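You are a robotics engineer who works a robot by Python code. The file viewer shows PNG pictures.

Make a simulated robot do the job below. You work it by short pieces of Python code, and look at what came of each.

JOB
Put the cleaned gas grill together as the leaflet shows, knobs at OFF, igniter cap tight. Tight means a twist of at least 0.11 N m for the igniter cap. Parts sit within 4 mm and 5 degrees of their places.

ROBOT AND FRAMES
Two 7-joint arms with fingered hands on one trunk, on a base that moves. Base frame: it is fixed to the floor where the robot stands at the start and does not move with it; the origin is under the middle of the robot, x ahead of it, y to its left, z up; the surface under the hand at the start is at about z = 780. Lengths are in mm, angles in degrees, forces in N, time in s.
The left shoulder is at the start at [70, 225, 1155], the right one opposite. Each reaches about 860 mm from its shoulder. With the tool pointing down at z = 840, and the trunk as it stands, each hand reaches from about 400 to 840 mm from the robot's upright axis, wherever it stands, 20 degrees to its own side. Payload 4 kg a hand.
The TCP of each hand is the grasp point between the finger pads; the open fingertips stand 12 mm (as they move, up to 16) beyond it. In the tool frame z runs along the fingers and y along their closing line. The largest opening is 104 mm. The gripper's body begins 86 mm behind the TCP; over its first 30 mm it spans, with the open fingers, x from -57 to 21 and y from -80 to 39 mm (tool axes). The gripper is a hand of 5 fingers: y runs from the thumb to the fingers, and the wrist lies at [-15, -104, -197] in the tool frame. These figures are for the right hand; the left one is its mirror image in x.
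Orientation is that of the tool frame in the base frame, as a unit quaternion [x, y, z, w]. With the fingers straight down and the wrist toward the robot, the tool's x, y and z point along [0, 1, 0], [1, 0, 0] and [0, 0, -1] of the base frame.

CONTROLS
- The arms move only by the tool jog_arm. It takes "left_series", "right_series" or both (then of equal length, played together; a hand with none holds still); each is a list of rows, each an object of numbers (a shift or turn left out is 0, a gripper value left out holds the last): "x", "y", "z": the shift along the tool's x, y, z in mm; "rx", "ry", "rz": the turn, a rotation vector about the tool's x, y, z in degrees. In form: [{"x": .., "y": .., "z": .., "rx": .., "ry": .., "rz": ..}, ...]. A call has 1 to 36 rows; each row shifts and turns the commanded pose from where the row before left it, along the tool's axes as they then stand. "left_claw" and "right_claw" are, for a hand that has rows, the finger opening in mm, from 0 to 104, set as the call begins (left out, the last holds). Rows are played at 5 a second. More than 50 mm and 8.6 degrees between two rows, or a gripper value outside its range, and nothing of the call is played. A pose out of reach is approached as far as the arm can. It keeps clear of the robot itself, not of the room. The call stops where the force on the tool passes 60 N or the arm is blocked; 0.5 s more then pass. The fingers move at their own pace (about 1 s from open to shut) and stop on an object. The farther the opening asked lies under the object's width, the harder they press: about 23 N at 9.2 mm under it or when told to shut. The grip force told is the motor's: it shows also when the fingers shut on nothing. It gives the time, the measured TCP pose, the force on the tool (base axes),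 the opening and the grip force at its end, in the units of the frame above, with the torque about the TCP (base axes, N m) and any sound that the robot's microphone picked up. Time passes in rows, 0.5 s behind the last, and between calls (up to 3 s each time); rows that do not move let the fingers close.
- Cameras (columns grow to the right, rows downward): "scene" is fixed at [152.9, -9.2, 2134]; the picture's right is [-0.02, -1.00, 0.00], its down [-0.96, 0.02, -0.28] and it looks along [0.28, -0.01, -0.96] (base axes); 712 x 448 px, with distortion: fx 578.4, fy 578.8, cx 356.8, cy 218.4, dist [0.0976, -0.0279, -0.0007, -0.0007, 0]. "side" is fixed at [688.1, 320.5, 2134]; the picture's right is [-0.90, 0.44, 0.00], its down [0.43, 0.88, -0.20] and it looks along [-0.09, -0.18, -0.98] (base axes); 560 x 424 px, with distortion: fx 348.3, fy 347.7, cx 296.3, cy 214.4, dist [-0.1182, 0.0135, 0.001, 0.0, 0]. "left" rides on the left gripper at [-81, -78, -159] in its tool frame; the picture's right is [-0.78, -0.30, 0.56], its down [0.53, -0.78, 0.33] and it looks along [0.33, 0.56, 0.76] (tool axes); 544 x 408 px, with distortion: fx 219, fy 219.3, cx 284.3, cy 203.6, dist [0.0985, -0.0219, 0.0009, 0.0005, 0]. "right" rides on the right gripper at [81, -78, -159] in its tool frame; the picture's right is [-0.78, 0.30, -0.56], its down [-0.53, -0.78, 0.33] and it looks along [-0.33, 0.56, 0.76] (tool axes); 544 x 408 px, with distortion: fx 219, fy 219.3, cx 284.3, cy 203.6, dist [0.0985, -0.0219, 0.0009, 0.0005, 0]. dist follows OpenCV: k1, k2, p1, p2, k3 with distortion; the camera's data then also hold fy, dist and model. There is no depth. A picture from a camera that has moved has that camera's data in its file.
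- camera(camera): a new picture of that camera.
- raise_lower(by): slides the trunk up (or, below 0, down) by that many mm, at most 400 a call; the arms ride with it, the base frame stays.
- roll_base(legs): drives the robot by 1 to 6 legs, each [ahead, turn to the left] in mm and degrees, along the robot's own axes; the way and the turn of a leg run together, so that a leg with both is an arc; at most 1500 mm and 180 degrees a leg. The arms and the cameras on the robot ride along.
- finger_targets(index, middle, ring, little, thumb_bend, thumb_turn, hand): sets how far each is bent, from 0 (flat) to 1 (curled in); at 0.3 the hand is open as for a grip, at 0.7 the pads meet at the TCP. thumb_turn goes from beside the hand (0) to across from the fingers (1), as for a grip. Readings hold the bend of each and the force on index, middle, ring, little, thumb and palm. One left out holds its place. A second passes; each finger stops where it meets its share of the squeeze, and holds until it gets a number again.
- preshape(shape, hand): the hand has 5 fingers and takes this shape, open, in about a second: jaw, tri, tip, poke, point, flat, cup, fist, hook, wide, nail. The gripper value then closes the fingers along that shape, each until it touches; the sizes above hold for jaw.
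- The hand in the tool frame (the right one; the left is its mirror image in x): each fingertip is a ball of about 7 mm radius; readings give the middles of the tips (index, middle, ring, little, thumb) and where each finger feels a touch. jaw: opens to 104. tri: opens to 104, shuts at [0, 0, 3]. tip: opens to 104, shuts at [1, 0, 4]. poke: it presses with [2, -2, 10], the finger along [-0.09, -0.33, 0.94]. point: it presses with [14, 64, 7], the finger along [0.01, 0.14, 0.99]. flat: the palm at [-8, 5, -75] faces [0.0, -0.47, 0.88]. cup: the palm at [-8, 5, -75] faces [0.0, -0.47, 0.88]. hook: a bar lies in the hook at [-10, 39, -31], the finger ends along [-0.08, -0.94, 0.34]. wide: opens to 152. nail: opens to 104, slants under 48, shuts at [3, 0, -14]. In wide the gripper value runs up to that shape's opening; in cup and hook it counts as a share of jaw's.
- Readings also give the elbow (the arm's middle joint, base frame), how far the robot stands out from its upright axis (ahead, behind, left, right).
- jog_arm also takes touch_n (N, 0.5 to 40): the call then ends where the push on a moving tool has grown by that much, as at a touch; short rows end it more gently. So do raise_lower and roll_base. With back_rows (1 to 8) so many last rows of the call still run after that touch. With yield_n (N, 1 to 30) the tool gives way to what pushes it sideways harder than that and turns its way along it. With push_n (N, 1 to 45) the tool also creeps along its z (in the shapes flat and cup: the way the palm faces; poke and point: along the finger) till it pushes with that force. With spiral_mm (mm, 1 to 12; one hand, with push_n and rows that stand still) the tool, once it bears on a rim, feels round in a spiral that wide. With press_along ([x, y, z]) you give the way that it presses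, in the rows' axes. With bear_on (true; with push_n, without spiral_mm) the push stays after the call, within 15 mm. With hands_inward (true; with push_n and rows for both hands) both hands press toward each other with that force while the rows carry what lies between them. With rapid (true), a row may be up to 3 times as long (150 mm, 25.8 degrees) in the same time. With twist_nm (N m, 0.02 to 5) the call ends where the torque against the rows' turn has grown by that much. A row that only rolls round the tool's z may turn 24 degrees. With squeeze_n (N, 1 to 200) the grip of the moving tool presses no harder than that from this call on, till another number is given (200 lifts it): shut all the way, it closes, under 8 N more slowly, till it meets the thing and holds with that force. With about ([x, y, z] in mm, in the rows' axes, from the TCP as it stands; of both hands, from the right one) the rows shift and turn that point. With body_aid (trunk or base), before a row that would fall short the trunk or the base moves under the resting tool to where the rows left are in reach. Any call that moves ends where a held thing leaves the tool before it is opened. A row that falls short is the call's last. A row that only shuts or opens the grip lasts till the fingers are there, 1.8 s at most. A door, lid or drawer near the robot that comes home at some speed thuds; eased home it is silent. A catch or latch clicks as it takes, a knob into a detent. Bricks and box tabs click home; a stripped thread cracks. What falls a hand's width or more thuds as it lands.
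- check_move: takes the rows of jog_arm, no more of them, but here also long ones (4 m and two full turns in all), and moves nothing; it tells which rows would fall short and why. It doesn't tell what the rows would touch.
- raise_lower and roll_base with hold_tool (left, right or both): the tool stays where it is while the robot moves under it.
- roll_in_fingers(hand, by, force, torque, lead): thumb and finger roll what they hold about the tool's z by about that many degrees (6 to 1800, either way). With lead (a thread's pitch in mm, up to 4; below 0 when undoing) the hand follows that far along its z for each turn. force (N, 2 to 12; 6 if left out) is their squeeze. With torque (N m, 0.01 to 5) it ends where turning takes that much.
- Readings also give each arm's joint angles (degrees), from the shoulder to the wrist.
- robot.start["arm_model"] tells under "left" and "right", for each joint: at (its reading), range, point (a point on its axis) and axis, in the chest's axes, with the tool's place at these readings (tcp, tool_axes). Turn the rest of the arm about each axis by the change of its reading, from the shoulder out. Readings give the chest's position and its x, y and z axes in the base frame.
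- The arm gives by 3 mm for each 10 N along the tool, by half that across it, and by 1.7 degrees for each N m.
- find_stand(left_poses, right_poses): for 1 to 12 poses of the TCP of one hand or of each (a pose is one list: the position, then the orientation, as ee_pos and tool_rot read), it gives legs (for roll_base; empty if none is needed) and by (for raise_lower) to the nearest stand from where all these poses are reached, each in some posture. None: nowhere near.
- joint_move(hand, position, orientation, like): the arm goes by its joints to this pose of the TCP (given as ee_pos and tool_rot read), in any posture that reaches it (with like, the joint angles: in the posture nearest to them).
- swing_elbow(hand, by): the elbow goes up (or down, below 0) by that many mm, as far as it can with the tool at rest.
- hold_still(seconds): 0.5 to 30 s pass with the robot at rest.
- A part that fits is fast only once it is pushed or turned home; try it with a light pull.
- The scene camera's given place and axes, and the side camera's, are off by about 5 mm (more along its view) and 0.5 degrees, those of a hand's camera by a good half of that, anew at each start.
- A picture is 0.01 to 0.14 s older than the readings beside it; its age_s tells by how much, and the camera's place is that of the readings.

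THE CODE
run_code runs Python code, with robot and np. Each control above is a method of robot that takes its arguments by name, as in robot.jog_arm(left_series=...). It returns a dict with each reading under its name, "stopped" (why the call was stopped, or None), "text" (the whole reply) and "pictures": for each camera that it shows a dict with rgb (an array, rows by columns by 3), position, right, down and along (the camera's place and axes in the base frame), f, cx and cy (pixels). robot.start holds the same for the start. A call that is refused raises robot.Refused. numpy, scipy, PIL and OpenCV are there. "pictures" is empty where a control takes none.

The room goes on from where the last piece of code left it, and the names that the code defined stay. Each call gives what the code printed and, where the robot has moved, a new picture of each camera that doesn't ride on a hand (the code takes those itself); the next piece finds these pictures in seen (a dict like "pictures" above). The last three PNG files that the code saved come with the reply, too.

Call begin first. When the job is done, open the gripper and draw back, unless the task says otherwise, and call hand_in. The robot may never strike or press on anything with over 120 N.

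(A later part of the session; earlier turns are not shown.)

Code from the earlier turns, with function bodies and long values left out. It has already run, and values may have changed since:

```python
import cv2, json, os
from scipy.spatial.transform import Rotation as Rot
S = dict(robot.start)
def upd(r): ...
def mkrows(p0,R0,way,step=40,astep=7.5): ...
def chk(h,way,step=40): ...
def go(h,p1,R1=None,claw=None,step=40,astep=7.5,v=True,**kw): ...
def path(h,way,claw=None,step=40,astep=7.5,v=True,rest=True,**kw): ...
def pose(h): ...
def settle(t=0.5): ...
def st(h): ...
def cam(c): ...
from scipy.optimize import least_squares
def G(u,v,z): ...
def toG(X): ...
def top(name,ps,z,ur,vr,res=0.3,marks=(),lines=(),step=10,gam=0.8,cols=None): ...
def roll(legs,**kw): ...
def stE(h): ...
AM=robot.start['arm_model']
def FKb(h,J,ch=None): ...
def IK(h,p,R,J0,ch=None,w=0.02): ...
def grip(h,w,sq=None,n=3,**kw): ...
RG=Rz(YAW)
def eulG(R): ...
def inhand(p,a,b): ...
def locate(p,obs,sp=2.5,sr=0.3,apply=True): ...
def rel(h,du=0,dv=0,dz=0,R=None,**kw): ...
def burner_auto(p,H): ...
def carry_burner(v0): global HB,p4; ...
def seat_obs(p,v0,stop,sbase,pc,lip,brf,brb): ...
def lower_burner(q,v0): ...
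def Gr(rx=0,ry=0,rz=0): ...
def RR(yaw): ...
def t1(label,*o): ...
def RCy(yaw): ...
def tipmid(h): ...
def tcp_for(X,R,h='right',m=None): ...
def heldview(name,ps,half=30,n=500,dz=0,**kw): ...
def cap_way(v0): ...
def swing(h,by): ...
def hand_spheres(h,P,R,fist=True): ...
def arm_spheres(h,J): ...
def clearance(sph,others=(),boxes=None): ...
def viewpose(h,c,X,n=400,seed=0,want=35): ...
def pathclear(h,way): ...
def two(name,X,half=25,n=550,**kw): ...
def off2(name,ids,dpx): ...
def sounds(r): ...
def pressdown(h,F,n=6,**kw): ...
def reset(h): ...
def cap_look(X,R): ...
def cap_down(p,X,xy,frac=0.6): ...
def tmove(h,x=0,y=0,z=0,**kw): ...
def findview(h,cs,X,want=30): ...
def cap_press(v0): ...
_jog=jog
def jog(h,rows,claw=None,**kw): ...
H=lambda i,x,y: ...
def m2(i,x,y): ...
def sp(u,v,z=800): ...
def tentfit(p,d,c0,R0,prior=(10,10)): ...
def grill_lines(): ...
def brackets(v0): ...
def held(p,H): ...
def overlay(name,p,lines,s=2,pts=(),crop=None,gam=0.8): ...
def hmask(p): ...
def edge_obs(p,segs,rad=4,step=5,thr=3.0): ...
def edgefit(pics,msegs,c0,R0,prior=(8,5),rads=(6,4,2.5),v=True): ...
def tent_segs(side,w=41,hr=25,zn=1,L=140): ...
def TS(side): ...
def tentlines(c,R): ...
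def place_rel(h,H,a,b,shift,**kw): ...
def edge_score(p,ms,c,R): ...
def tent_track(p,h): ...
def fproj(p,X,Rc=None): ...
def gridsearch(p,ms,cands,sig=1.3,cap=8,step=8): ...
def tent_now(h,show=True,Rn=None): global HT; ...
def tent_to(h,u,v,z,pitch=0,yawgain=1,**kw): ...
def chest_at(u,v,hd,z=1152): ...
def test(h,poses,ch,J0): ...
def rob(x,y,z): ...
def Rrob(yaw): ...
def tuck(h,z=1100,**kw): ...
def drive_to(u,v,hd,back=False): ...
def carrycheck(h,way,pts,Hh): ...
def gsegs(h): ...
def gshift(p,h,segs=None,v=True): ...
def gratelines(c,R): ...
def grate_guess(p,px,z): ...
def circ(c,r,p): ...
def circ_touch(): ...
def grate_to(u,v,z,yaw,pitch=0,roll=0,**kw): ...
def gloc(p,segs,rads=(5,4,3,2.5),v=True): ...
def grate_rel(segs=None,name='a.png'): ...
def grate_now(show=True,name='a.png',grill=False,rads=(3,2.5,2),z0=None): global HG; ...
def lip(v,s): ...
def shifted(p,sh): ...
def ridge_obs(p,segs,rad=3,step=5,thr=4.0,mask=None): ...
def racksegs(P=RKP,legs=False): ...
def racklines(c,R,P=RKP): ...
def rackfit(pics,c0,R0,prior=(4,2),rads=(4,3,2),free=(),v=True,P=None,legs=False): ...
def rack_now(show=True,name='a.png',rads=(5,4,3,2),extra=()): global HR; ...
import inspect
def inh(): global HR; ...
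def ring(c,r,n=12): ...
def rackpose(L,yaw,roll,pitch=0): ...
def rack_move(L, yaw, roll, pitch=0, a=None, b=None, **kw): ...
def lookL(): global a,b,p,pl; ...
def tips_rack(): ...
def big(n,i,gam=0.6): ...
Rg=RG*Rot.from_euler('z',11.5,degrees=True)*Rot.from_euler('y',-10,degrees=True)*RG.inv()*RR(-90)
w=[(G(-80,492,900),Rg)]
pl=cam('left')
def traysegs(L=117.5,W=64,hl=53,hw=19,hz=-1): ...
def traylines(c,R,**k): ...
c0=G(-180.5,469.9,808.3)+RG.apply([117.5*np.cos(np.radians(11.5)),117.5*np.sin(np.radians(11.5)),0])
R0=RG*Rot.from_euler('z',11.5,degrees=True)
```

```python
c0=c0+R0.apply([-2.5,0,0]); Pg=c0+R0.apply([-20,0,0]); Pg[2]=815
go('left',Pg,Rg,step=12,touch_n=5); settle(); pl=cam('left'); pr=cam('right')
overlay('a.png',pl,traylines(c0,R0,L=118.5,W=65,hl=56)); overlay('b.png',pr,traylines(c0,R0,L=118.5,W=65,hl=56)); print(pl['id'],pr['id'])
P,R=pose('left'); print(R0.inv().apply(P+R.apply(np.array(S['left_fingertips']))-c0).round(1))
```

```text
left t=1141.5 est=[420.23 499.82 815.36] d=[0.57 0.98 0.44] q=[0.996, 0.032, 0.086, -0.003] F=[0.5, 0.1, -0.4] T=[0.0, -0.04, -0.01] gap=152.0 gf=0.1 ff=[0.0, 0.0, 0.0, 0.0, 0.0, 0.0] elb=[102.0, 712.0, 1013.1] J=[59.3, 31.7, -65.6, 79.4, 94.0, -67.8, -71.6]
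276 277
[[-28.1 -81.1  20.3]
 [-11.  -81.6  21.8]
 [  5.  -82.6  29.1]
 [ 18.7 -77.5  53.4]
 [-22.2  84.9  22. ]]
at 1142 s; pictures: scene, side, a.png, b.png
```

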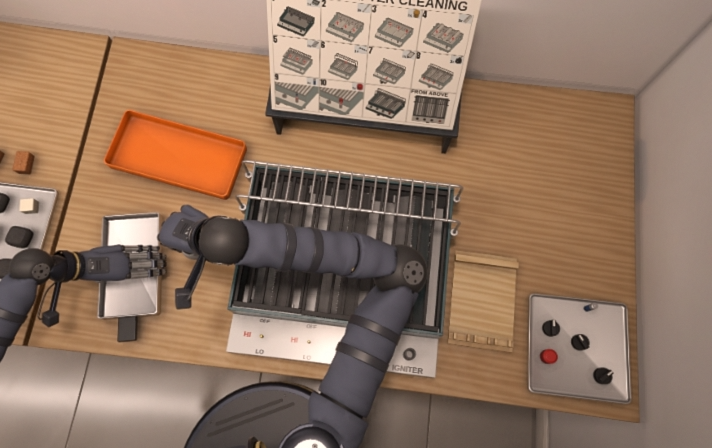

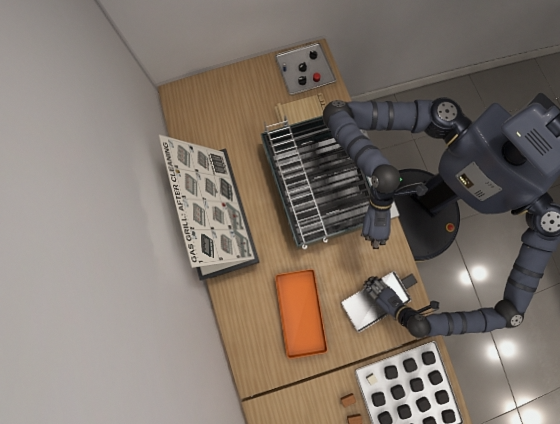

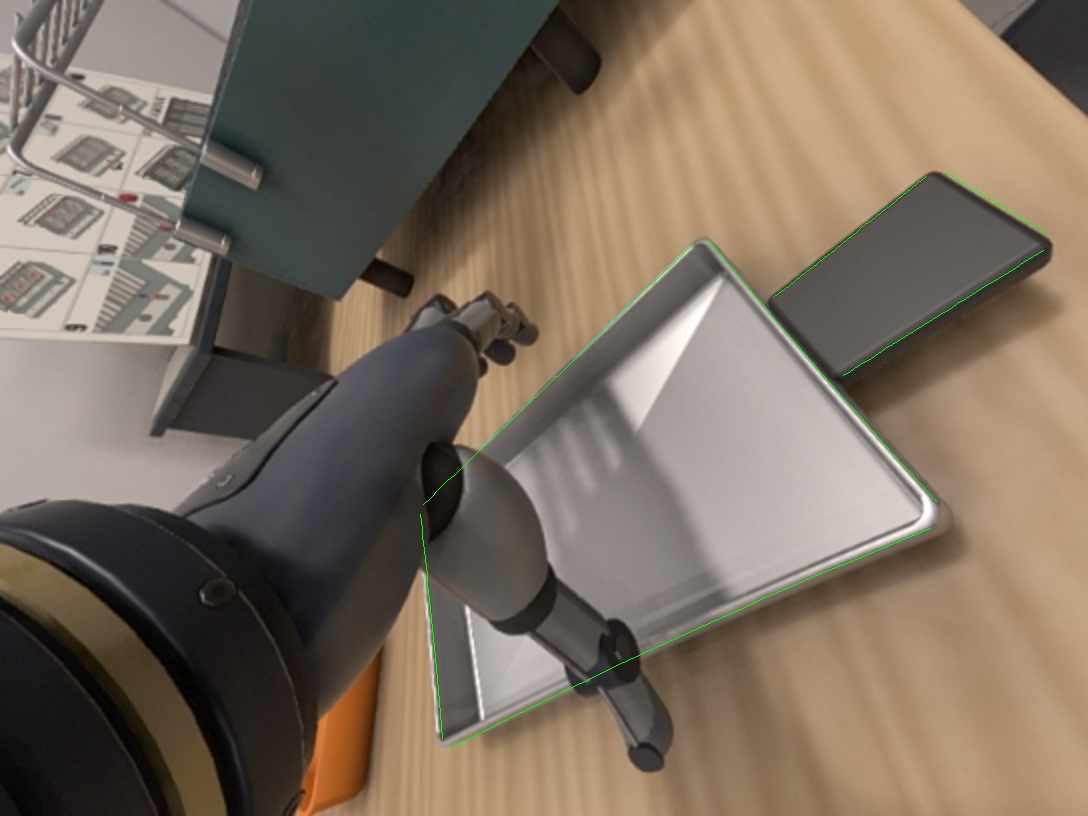

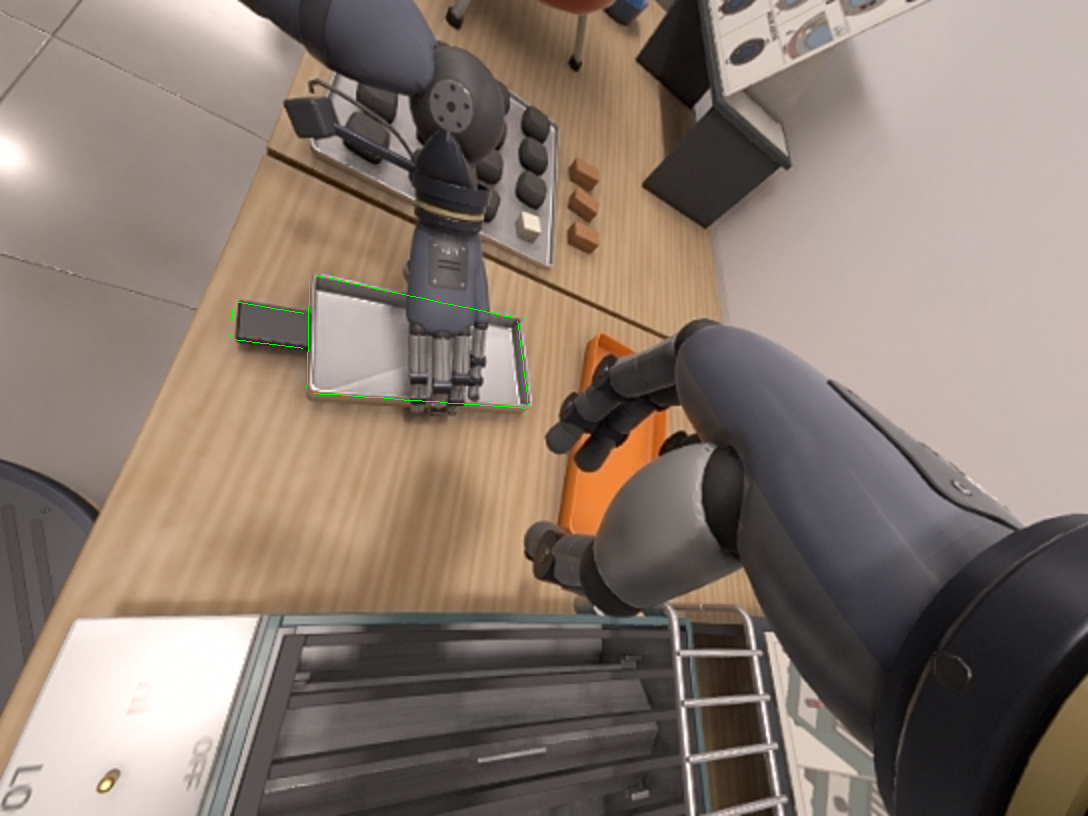

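```python
Pg[2]=788.5; go('left',Pg+R0.apply([0,-0.5,0]),Rg,step=5,touch_n=5); settle()
grip('left',138,200,2); P,R=pose('left'); print(R0.inv().apply(P+R.apply(np.array(S['left_fingertips']))-c0).round(1))
grip('left',114,200,6); P,R=pose('left'); print(R0.inv().apply(P+R.apply(np.array(S['left_fingertips']))-c0).round(1)); print(S['left_touch'])
rel('left',0,0,12,step=3); r=upd(robot.hold_still(seconds=1.5)); st('left'); print(S['left_mean force'],S['left_touch'])
TS=dict(L=118.5,W=65,hl=54.5)
pl=cam('left'); ct,Rt=edgefit(pl,traysegs(**TS),c0+[0,0,11],R0,prior=(3,2),rads=(5,3,2)); HT=inhand(pl,ct,Rt)
overlay('a.png',pl,traylines(ct,Rt,**TS))
```

```text
left t=1144.3 est=[419.73 498.31 789.51] d=[-0.13 -0.41  1.89] q=[0.996, 0.032, 0.087, -0.005] F=[0.2, 1.4, 2.3] T=[0.25, 0.02, 0.04] gap=152.0 gf=0.0 ff=[0.1, 0.0, 0.0, 0.0, 3.8, 0.1] elb=[101.2, 704.1, 1000.9] J=[57.3, 30.7, -66.1, 77.6, 92.7, -66.1, -73.3]
left t=1146.8 est=[419.73 498.31 789.51] d=[-0.73  0.59  1.99] q=[0.996, 0.033, 0.087, -0.005] F=[-0.4, 1.4, 4.0] T=[0.21, 0.02, 0.06] gap=143.2 gf=5.2 ff=[0.0, 0.0, 0.0, 0.0, 4.8, 0.1] elb=[101.2, 704.1, 1000.9] J=[57.3, 30.8, -66.1, 77.6, 92.7, -66.1, -73.3]
   tips [[-6.2, 74.5, -9.6], [11.0, 78.7, -8.3], [27.6, 74.6, -9.3], [44.0, 69.8, -29.7], [0.0, -80.1, -11.7]]
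[[-27.8 -75.2 -10.5]
 [-10.7 -79.4  -8.8]
 [  5.5 -75.3  -4.9]
 [ 18.1 -70.5  18. ]
 [-22.2  79.4  -7.2]]
left t=1148.8 est=[419.73 498.31 789.51] d=[-0.73  0.59  1.99] q=[0.996, 0.033, 0.087, -0.005] F=[-0.7, 3.0, 4.5] T=[0.21, 0.02, 0.02] gap=143.2 gf=5.3 ff=[0.0, 0.0, 0.0, 0.0, 4.8, 0.0] elb=[101.2, 704.1, 1000.9] J=[57.3, 30.8, -66.1, 77.6, 92.7, -66.1, -73.3]
   tips [[-6.2, 74.5, -9.6], [11.0, 78.7, -8.3], [27.6, 74.6, -9.3], [44.0, 69.8, -29.7], [0.0, -80.1, -11.7]]
[[-27.8 -75.2 -10.5]
 [-10.7 -79.4  -8.8]
 [  5.5 -75.3  -4.9]
 [ 18.1 -70.5  18. ]
 [-22.2  79.4  -7.2]]
[None, None, None, None, [0.3, -63.7, -17.6]]
left t=1151.2 est=[419.75 497.96 802.03] d=[ 0.05 -0.86  1.27] q=[0.996, 0.032, 0.088, 0.0] F=[-0.1, -0.9, 3.5] T=[-0.21, -0.03, -0.05] gap=128.1 gf=17.1 ff=[8.7, 4.2, 1.3, 0.0, 12.1, 0.0] elb=[102.9, 709.8, 1009.0] J=[58.8, 31.6, -67.1, 78.7, 94.7, -66.0, -72.8]
left t=1152.7 est=[419.75 497.96 802.03] d=[-0.75 -1.76  1.37] q=[0.996, 0.031, 0.088, 0.003] F=[-1.0, -2.1, 3.0] T=[-0.27, -0.07, -0.11] gap=126.4 gf=23.1 ff=[13.1, 5.8, 3.5, 0.0, 19.0, 0.0] elb=[99.7, 711.2, 1007.3] J=[58.7, 31.6, -66.9, 78.7, 94.9, -66.0, -73.0]
[-0.44, -1.76, 3.6] [[-7.5, 65.3, -7.2], [11.0, 65.7, -3.3], [26.6, 66.6, -1.0], None, [-0.1, -64.8, -7.9]]
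fit [-67.14 492.92 818.75] [-1.77 -0.74 11.42] n 82 med 0.21 sd [0.09 0.09 0.35 0.48 0.19 0.07] {0: (40, 0.0), 1: (2, -0.1), 2: (8, -0.0), 3: (23, 0.0), 4: (9, -0.0)}
at 1153 s; pictures: scene, side, a.png
```

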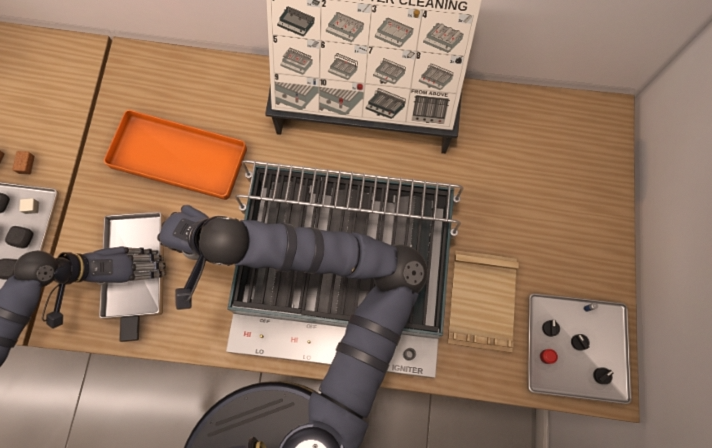

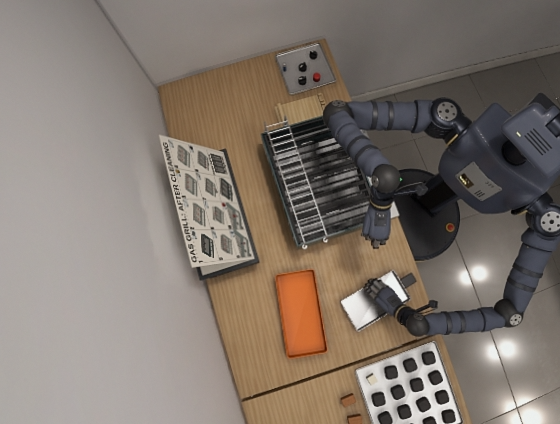

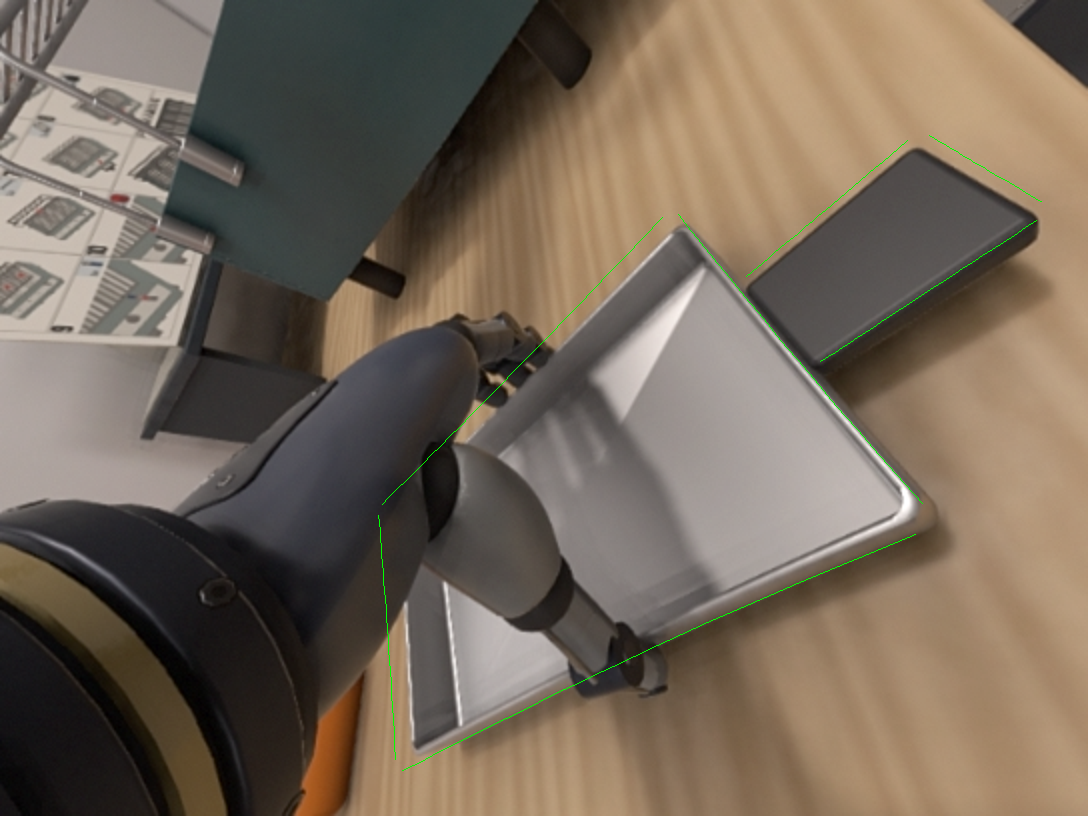

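```python
print(S['left_fingertips'],S['left_bend'])
for k in range(2):
    rel('left',0,0,4,step=2,v=False); r=upd(robot.hold_still(seconds=1.5)); st('left'); print(S['left_mean force'],S['left_touch'],S['left_fingertips'])
pl=cam('left'); ct,Rt=edgefit(pl,traysegs(**TS),c0+[0,0,4],R0,prior=(3,2),rads=(5,3,2))
overlay('a.png',pl,traylines(ct,Rt,**TS))
```

```text
[[-5.4, 72.3, -4.4], [10.5, 70.9, -3.0], [28.9, 67.7, -5.5], [43.7, 61.9, -23.3], [0.1, -68.9, -4.1]] [0.23, 0.24, 0.24, 0.23, 0.0, 1.0]
left t=1155.6 est=[419.75 497.96 806.03] d=[ 0.15 -1.06 -2.13] q=[0.996, 0.032, 0.088, 0.002] F=[-0.6, -1.2, 0.5] T=[-0.23, -0.1, -0.01] gap=125.4 gf=23.2 ff=[12.5, 5.5, 5.2, 0.1, 19.9, 0.0] elb=[101.7, 712.3, 1007.9] J=[58.9, 31.7, -66.9, 78.9, 94.7, -66.1, -72.6]
[-0.56, -0.54, 0.29] [[-5.8, 65.2, -6.1], [11.7, 66.3, -3.7], [26.0, 66.6, 0.2], None, [0.1, -63.6, -7.6]] [[-6.4, 70.1, -3.8], [11.0, 70.2, -2.7], [27.1, 68.4, -4.5], [43.7, 61.9, -23.3], [0.0, -69.7, -4.1]]
left t=1158.4 est=[419.75 497.96 810.03] d=[-0.35 -0.66  0.87] q=[0.996, 0.033, 0.087, 0.006] F=[0.1, 2.0, 4.4] T=[-0.47, 0.0, -0.04] gap=118.4 gf=10.7 ff=[13.8, 4.3, 0.0, 0.1, 7.6, 0.1] elb=[103.2, 711.9, 1015.1] J=[59.3, 31.9, -66.4, 79.1, 95.3, -66.6, -72.4]
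[-0.16, 1.9, 5.01] [[-5.8, 72.0, 2.1], [11.7, 73.7, 4.7], None, None, [-1.5, -56.7, -2.0]] [[-5.3, 66.3, -2.8], [11.0, 70.1, -1.8], [27.5, 63.6, -2.4], [43.2, 58.9, -21.2], [-0.9, -62.3, -1.3]]
fit [-67.08 494.27 813.24] [-1.53 -0.16 11.71] n 90 med 0.37 sd [0.12 0.13 0.25 0.31 0.17 0.09] {0: (30, 0.1), 1: (16, -0.1), 2: (13, 0.0), 3: (22, 0.2), 4: (4, -0.6), 6: (5, -0.4)}
at 1158 s; pictures: scene, side, a.png
```

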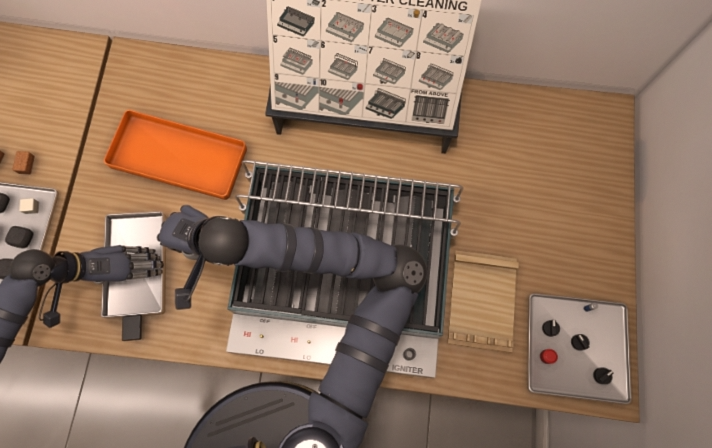

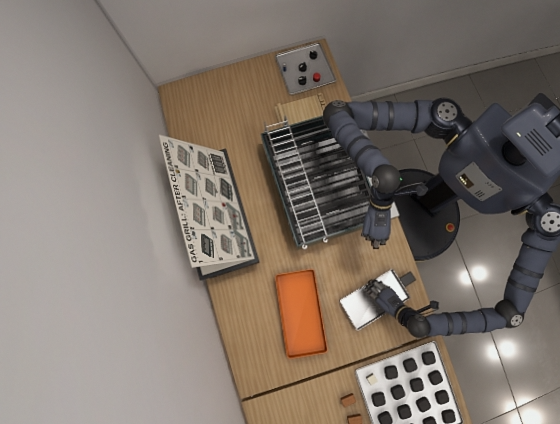

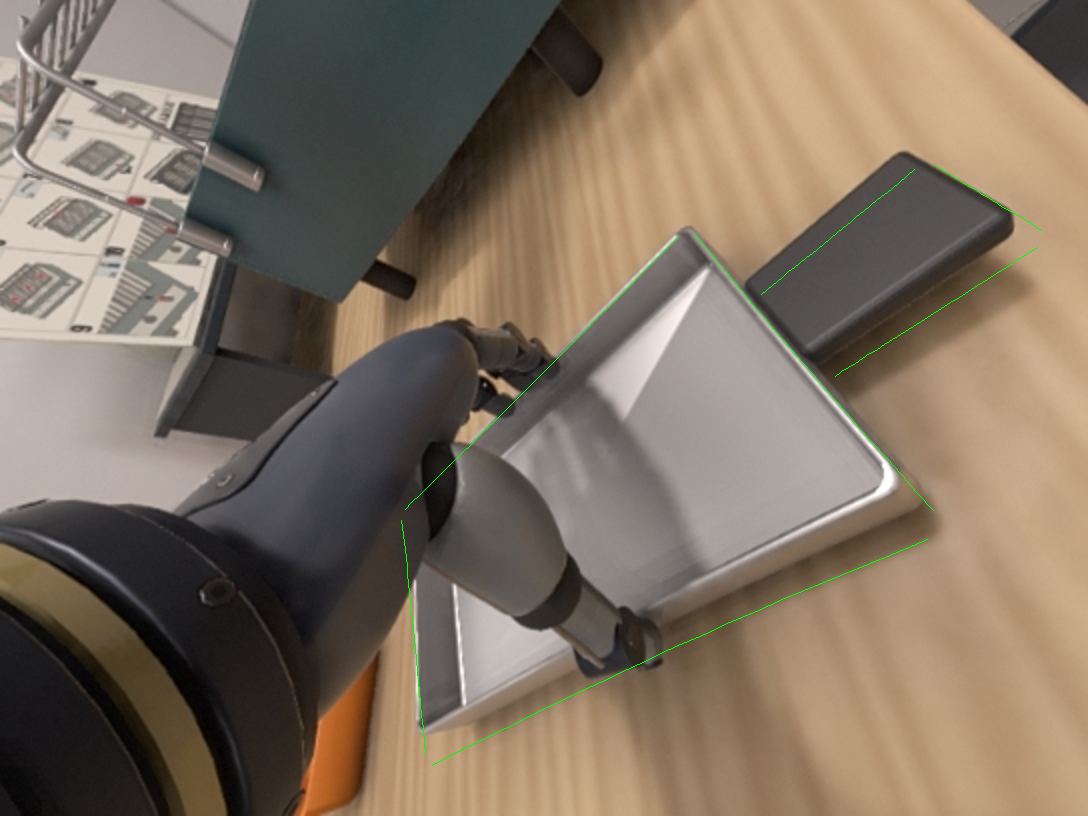

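```python
r=rel('left',0,0,-3,step=1,claw=124); print(sounds(r))
r=rel('left',0,0,-2,step=1,claw=140); print(sounds(r)); settle(); st('left'); print(S['left_fingertips'],S['left_bend'])
pl=cam('left'); pr=cam('right')
best=[]
for dy in (0,-4,-8):
    ct,Rt=edgefit(pl,traysegs(**TS),c0+R0.apply([0,dy,0]),R0,prior=(3,1),rads=(5,3,2))
overlay('a.png',pl,traylines(ct,Rt,**TS)); overlay('b.png',pr,traylines(ct,Rt,**TS),s=4,crop=(100,100,300,250))
```

```text
left t=1160.0 est=[419.75 497.96 807.03] d=[0.15 1.64 3.77] q=[0.995, 0.035, 0.089, 0.005] F=[1.9, 4.5, 6.6] T=[-0.49, 0.0, 0.07] gap=125.3 gf=0.1 ff=[12.4, 3.1, 0.0, 0.0, 0.0, 0.1] elb=[103.0, 712.4, 1013.1] J=[59.2, 32.1, -66.4, 79.2, 95.2, -66.5, -72.4]
[]
left t=1161.4 est=[419.34 497.57 805.18] d=[-1.14 -1.07  0.42] q=[0.996, 0.031, 0.086, 0.001] F=[-0.6, -0.7, 3.3] T=[-0.22, -0.04, -0.01] gap=141.2 gf=0.0 ff=[2.5, 0.6, 0.0, 0.0, 0.0, 0.1] elb=[102.0, 709.5, 1009.2] J=[58.9, 31.7, -66.8, 79.0, 94.7, -66.3, -72.5]
[]
left t=1161.9 est=[419.34 497.57 805.18] d=[-1.24 -1.27  0.82] q=[0.996, 0.03, 0.087, 0.003] F=[0.8, -1.5, 3.1] T=[-0.29, -0.02, -0.04] gap=140.3 gf=0.0 ff=[3.3, 0.5, 0.1, 0.0, 0.0, 0.1] elb=[102.0, 709.5, 1009.2] J=[58.9, 31.7, -66.8, 79.0, 94.8, -66.3, -72.5]
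[[-5.5, 76.9, -9.4], [10.8, 77.7, -8.7], [28.5, 78.2, -12.0], [43.6, 73.2, -32.2], [0.2, -78.2, -9.7]] [0.19, 0.2, 0.17, 0.07, 0.0, 1.0]
fit [-68.78 490.58 808.76] [-0.21  0.37 10.23] n 61 med 0.43 sd [0.14 0.2  0.34 0.65 0.18 0.11] {0: (17, -0.3), 1: (1, 1.2), 2: (11, 0.0), 3: (21, -0.2), 4: (8, 0.4), 6: (3, 0.5)}
fit [-67.19 488.78 808.8 ] [ 0.24  0.52 12.44] n 71 med 0.18 sd [0.09 0.15 0.26 0.67 0.15 0.08] {0: (29, 0.0), 2: (12, 0.1), 3: (23, -0.0), 4: (3, -0.0), 6: (4, 0.1)}
fit [-67.19 482.73 809.65] [-1.43  0.38 10.9 ] n 90 med 0.44 sd [0.13 0.17 0.23 0.28 0.16 0.1 ] {0: (28, -0.0), 1: (18, -0.0), 2: (11, -0.0), 3: (23, 0.2), 4: (5, 1.2), 6: (5, -0.2)}
at 1162 s; pictures: scene, side, a.png, b.png
```

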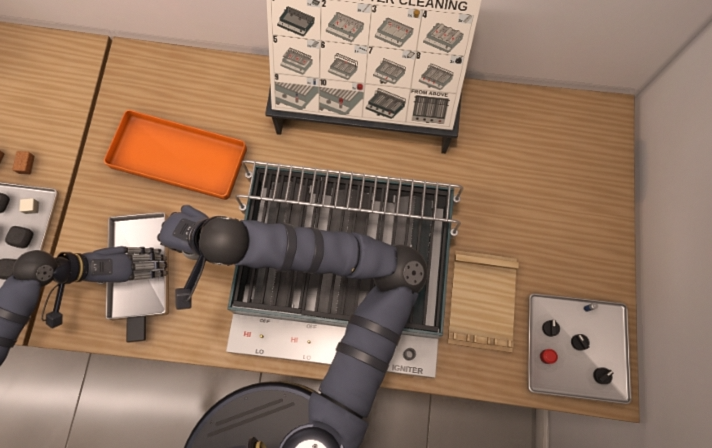

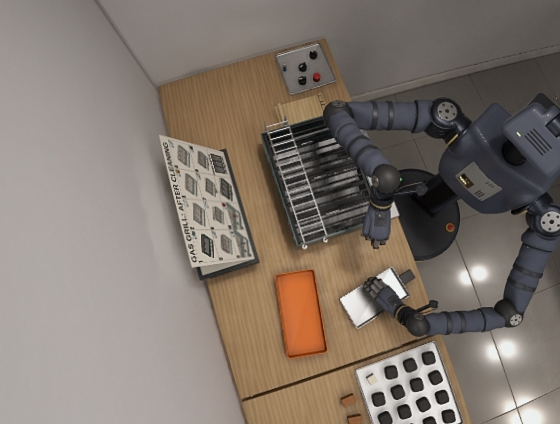

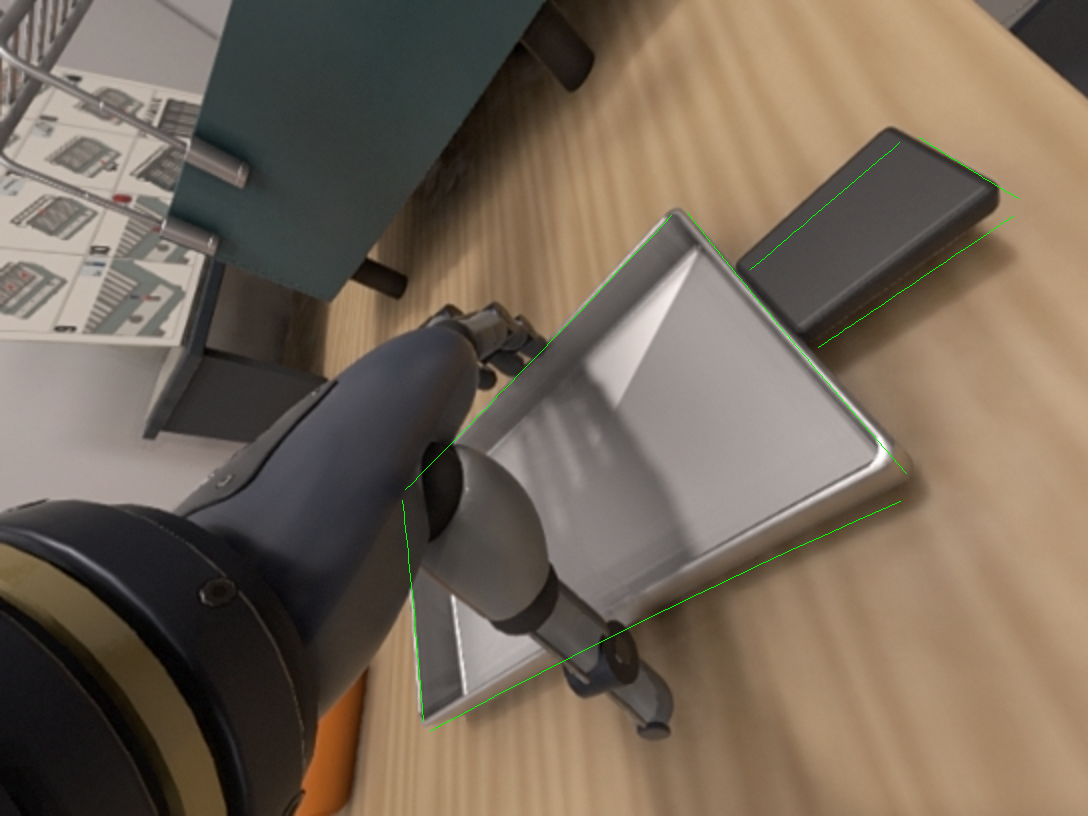

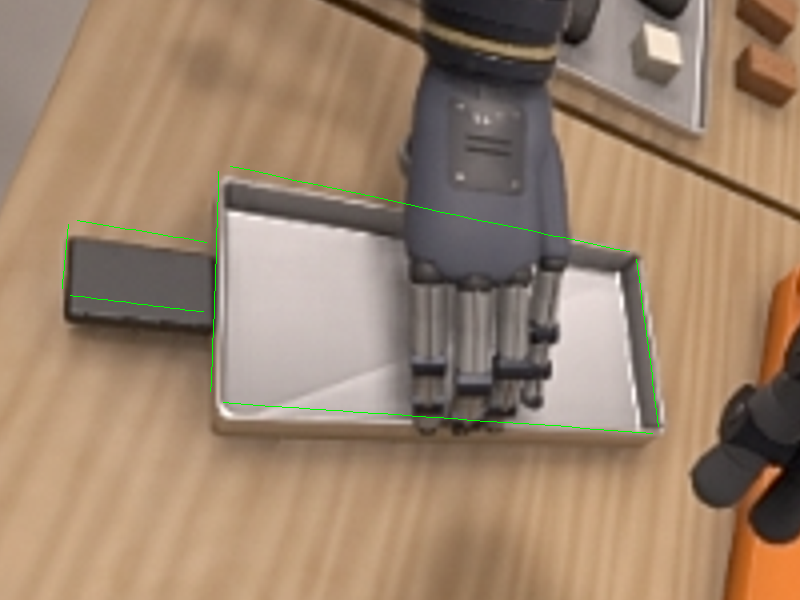

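```python
rel('left',0,0,30,step=5,claw=152); rel('left',-20,30,60,step=15); upd(robot.preshape(shape='tri',hand='left')); grip('left',36,200,3); settle()
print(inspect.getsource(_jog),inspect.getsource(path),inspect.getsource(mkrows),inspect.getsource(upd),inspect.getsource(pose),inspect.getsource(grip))
pl=cam('left'); pr=cam('right'); top('a.png',[pl,pr],808.3,(-260,80),(380,580),res=0.4)
```

```text
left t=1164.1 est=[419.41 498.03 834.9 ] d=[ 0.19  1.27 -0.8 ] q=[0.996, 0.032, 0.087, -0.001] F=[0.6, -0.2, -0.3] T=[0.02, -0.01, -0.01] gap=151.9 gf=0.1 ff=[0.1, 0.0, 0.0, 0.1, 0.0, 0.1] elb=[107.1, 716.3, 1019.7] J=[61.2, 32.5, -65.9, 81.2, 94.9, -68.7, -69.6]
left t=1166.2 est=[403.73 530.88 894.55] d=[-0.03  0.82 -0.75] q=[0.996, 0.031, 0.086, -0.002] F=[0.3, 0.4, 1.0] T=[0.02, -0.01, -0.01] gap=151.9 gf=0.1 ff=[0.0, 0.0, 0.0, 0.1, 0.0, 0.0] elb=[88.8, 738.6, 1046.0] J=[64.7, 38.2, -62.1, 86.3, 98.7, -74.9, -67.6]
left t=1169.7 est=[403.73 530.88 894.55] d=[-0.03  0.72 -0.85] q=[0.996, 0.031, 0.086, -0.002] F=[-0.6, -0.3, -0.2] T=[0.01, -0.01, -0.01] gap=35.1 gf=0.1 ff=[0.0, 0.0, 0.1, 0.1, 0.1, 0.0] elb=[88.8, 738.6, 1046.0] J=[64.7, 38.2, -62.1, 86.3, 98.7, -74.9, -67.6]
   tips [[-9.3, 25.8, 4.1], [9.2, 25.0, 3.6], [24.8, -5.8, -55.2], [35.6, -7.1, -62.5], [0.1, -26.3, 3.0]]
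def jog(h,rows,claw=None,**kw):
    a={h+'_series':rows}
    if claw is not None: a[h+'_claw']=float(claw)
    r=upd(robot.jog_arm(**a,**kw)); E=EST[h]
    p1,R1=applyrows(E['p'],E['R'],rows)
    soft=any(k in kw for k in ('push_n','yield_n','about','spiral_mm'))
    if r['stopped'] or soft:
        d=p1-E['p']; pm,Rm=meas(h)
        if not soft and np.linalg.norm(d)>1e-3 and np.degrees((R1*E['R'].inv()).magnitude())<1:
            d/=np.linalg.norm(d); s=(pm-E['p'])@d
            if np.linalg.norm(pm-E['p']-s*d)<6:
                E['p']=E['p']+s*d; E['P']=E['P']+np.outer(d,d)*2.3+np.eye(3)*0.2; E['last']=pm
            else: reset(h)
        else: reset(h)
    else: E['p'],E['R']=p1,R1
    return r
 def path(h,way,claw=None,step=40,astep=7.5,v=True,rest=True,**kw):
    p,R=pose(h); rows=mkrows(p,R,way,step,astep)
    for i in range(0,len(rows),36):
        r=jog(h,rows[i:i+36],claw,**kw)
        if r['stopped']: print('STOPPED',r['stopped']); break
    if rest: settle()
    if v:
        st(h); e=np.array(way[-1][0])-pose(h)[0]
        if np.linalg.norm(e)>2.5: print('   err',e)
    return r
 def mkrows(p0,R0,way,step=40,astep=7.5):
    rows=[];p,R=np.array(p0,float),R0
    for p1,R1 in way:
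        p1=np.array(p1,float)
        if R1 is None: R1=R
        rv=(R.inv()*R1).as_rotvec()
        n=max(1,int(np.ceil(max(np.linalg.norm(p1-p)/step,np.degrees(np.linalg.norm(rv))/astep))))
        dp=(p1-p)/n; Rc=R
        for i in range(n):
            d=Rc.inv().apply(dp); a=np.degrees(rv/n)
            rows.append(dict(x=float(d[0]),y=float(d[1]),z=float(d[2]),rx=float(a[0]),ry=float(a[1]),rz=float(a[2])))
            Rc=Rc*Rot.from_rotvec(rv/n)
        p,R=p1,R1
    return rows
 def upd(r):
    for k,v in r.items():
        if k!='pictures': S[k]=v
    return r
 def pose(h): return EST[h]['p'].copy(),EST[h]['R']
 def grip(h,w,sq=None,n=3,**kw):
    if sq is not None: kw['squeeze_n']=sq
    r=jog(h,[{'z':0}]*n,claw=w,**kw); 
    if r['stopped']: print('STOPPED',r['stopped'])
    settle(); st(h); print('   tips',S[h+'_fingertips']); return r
at 1170 s; pictures: scene, side, a.png
```

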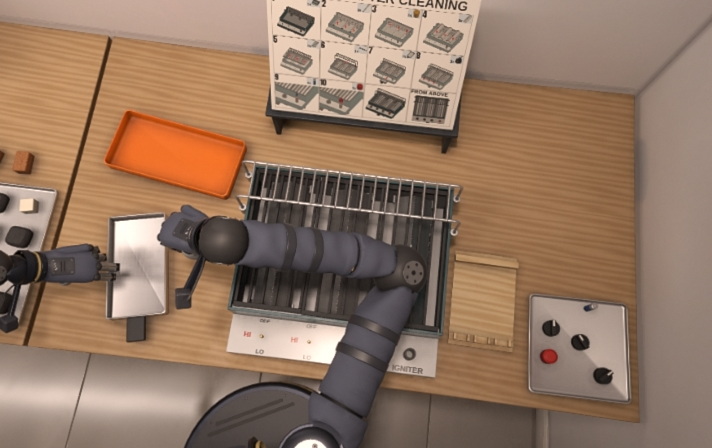

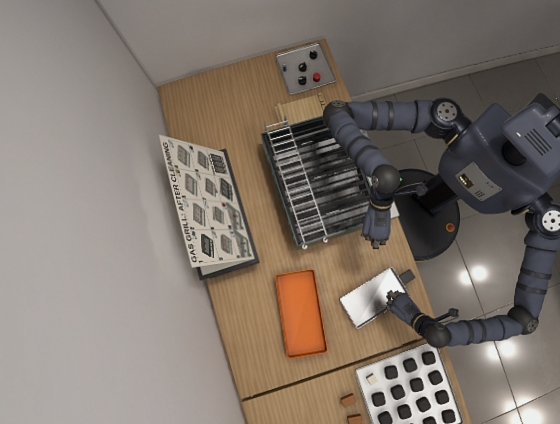

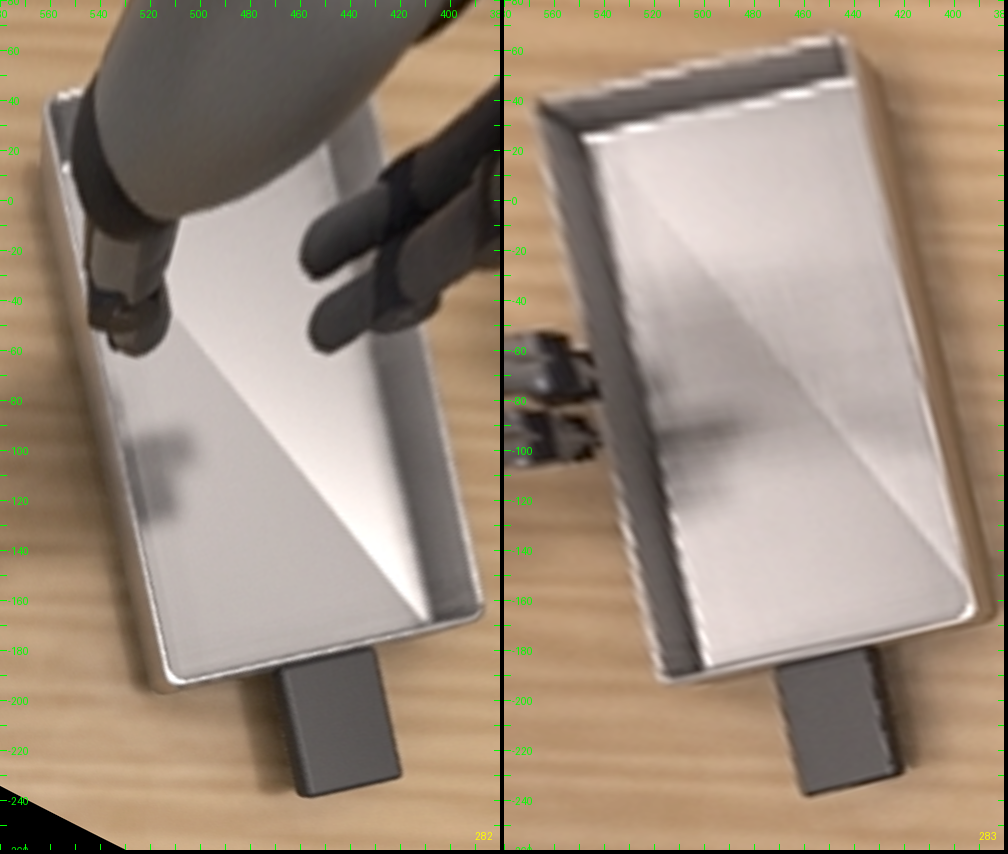

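```python
R0=RG*Rot.from_euler('z',12.4,degrees=True); c0=G(-180.5,451.5,811)+R0.apply([118.5,0,0])
TS=dict(L=118.5,W=64.5,hl=54.5)
c0,R0_=edgefit([pl,pr],traysegs(**TS),c0,R0,prior=(3,0.5),rads=(3,2,1.5))
R0=RG*Rot.from_euler('z',eulG(R0_)[2],degrees=True)
overlay('a.png',pl,traylines(c0,R0,**TS)); overlay('b.png',pr,traylines(c0,R0,**TS),s=4,crop=(100,100,300,250))
LEAN=12
def wallpose(h,c,R,dz=-10,x=-41.5):
    s=1 if h=='left' else -1
    return c+R.apply([x,s*63.7,dz]), R*Rot.from_euler('y',-LEAN,degrees=True)*RG.inv()*RR(-90*s)
for h in ('left','right'):
    w=[wallpose(h,c0,R0,60),wallpose(h,c0,R0)]; print(chk(h,w)[:60]); test(h,w,None,S[h+'_joint angles'])
    J,e=IK(h,*w[1],np.array(S[h+'_joint angles'])); print('arm clear',clearance(arm_spheres(h,J)))
sl=hand_spheres('left',*wallpose('left',c0,R0)); sr=hand_spheres('right',*wallpose('right',c0,R0))
print(min(np.linalg.norm(a[0]-b[0])-a[1]-b[1] for a in sl for b in sr))
```

```text
fit [-66.04 476.45 811.99] [-0.17  0.55 12.18] n 266 med 0.29 sd [0.13 0.15 0.3  0.29 0.16 0.08] {0: (85, -0.3), 1: (64, 0.6), 2: (26, 0.1), 3: (43, -0.0), 4: (18, 0.2), 5: (18, 0.2), 6: (12, -0.3)}
every row is in reach
left fingertips at the last pose, as n
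    [-120.  530.  872.] err 0.0 [ 61.  41. -61.  89.  97. -72. -70.] elb [-471.  688. 1035.]
    [-120.  530.  802.] err 0.0 [ 55.  40. -64.  84.  95. -66. -76.] elb [-474.  677. 1009.]
arm clear 151.93509123910903
every row is in reach
right fingertips at the last pose, as 
    [-93. 405. 872.] err 0.0 [ 68.  29. -77. 103.  64. -58.  -8.] elb [ -81.  -11. 1044.]
    [-93. 405. 802.] err 0.0 [ 62.  28. -81.  98.  59. -50. -10.] elb [ -93.  -12. 1014.]
arm clear -3.1687705556197656
31.399999999999977
at 1170 s; pictures: scene, side, a.png, b.png
```

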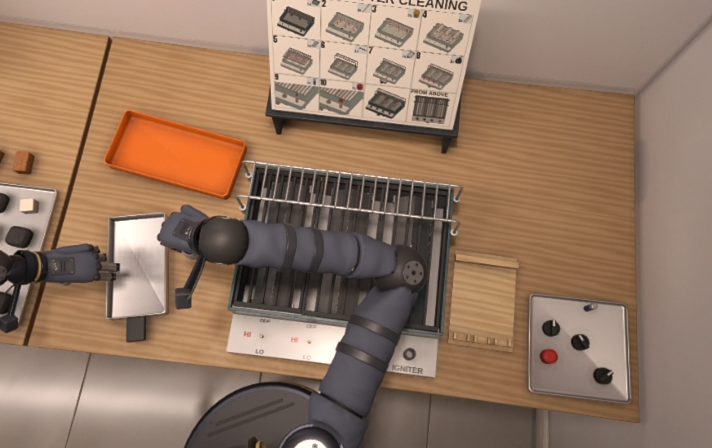

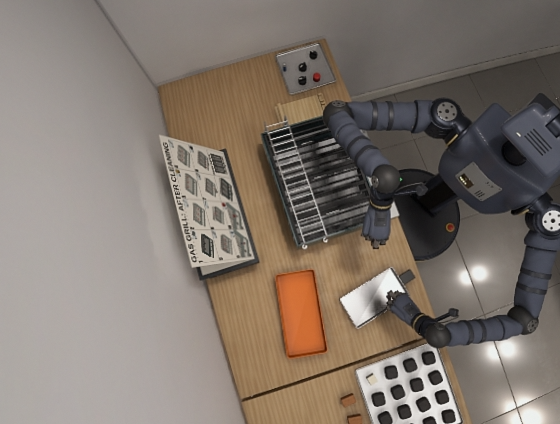

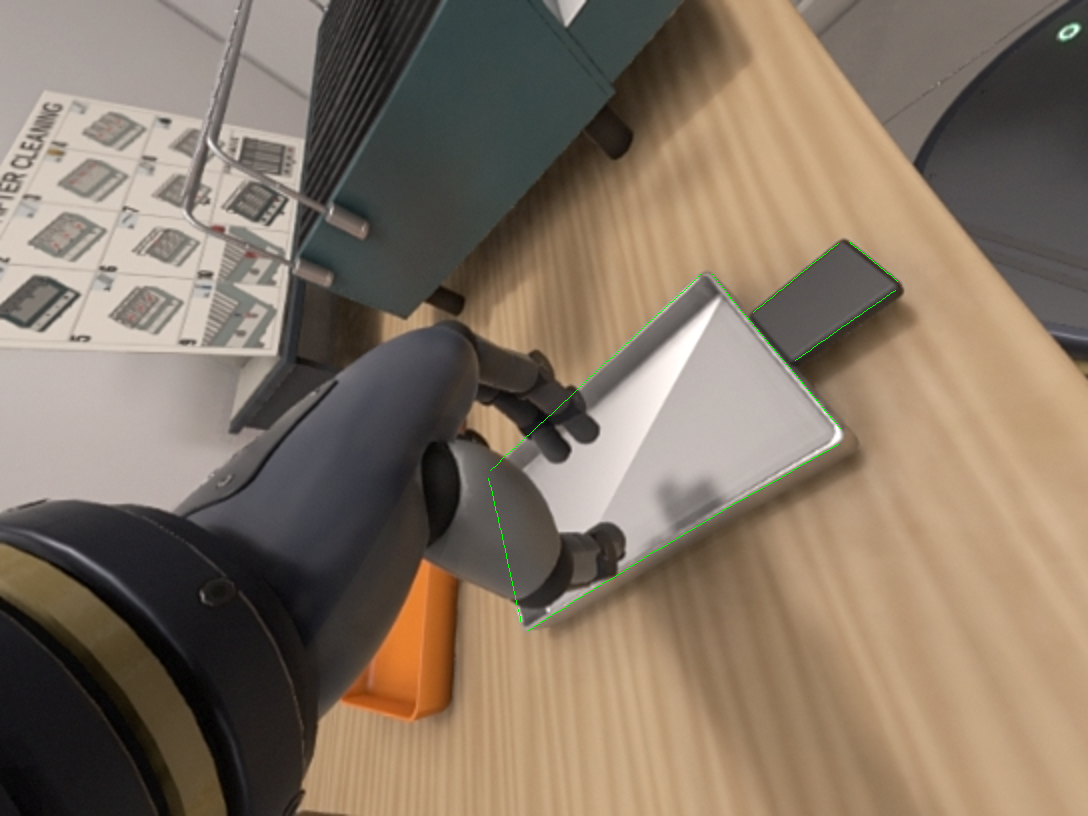

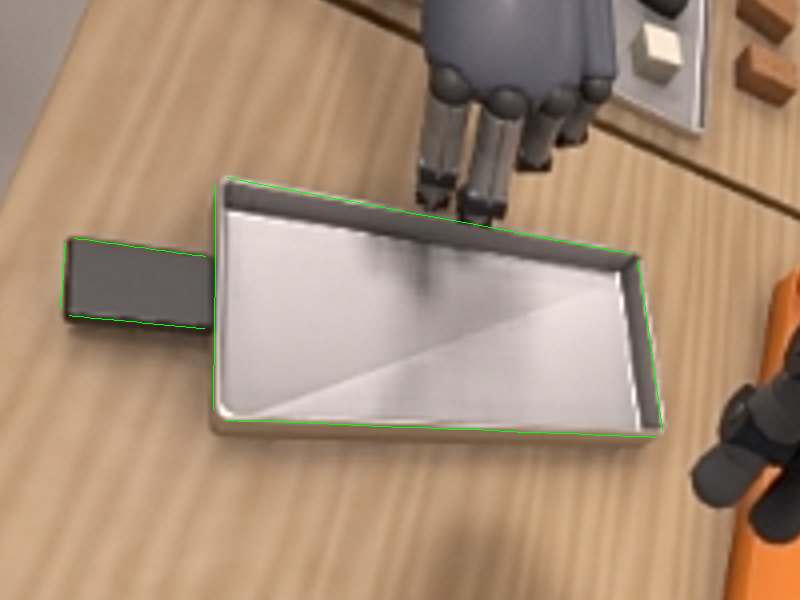

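```python
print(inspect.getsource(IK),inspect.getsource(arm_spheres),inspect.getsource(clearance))
def IKe(h,P,R,J0,ez,ch=None):
    def f(J):
        p,Rr,pts=FKb(h,J,ch); return np.r_[p-P,np.degrees((Rr*R.inv()).as_rotvec())*5,(pts[3][2]-ez)*0.3]
    s=least_squares(f,J0); return s.x,np.linalg.norm(s.fun[:6]),toG(FKb(h,s.x,ch)[2][3])
for ez in (1030,1060,1090,1120,1150):
    J,e,el=IKe('right',*wallpose('right',c0,R0),np.array(S['right_joint angles']),ez); print(ez,J.round(),round(e,1),el.round(),round(clearance(arm_spheres('right',J))),round(clearance(hand_spheres('right',*wallpose('right',c0,R0))[1:])))
print([ (j['range']) for j in robot.start['arm_model']['right']['joints']] if 'joints' in robot.start['arm_model']['right'] else robot.start['arm_model']['right'].keys())
```

```text
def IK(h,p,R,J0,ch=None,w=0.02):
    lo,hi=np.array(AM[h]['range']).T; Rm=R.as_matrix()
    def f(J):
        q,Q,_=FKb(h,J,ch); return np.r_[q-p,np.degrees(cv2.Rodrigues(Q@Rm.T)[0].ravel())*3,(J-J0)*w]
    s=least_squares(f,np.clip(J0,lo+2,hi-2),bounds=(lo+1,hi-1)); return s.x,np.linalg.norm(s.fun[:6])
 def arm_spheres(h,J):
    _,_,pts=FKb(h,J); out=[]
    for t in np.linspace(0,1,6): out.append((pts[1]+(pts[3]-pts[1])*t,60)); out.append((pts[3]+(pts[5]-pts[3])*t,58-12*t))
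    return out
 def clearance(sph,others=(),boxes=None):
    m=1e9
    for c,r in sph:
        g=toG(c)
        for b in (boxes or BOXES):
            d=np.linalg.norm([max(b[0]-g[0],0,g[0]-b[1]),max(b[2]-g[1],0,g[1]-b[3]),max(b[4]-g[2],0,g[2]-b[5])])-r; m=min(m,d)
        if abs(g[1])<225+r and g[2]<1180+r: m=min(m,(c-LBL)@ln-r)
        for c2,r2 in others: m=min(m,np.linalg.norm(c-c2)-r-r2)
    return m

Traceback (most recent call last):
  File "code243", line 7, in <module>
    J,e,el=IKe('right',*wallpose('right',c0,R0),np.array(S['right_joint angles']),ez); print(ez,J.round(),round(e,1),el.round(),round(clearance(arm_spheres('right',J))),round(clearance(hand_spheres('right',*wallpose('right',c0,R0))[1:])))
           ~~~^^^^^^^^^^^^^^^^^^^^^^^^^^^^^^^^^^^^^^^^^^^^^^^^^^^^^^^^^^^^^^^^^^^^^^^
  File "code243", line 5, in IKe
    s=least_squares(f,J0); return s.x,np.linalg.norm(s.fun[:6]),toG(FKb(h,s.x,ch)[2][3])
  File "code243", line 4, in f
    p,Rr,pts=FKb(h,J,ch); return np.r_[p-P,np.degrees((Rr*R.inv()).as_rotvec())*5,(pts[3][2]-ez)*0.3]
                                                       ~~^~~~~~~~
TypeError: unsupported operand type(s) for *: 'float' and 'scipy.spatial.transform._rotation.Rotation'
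at 1170 s; pictures: none, as the robot has not moved
```

```python
def IKe(h,P,R,J0,ez,ch=None):
    Rm=R.as_matrix(); lo,hi=np.array(AM[h]['range']).T
    def f(J):
        p,Q,pts=FKb(h,J,ch); return np.r_[p-P,np.degrees(cv2.Rodrigues(Q@Rm.T)[0].ravel())*5,(pts[3][2]-ez)*0.1]
    s=least_squares(f,np.clip(J0,lo+2,hi-2),bounds=(lo+1,hi-1)); return s.x,np.linalg.norm(s.fun[:6]),toG(FKb(h,s.x,ch)[2][3])
for ez in (1030,1060,1090,1120,1150,1180):
    J,e,el=IKe('right',*wallpose('right',c0,R0),np.array(S['right_joint angles']),ez); print(ez,J.round(),round(e,1),el.round(),round(clearance(arm_spheres('right',J))),round(clearance(hand_spheres('right',*wallpose('right',c0,R0))[3:])))
print(AM['right']['range'])
```

```text
1030 [ 65.  29. -86.  98.  60. -47.  -8.] 0.0 [ -86.  -11. 1030.] 0 27
1060 [ 72.  29. -94.  98.  62. -42.  -3.] 0.0 [ -75.   -6. 1060.] 6 27
1090 [  79.   28. -103.   98.   64.  -36.    1.] 0.0 [ -68.    2. 1090.] 12 27
1120 [  85.   26. -112.   98.   65.  -31.    6.] 0.0 [ -64.   14. 1120.] 18 27
1150 [  91.   23. -120.   98.   65.  -25.   12.] 0.0 [ -64.   29. 1150.] 24 27
1180 [  97.   20. -128.   98.   62.  -19.   21.] 0.0 [ -67.   48. 1180.] 29 27
[[-66.0, 170.0], [-23.0, 147.0], [-147.0, 147.0], [2.0, 144.0], [-164.0, 164.0], [-115.0, 115.0], [-172.0, 172.0]]
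at 1170 s; pictures: none, as the robot has not moved
```

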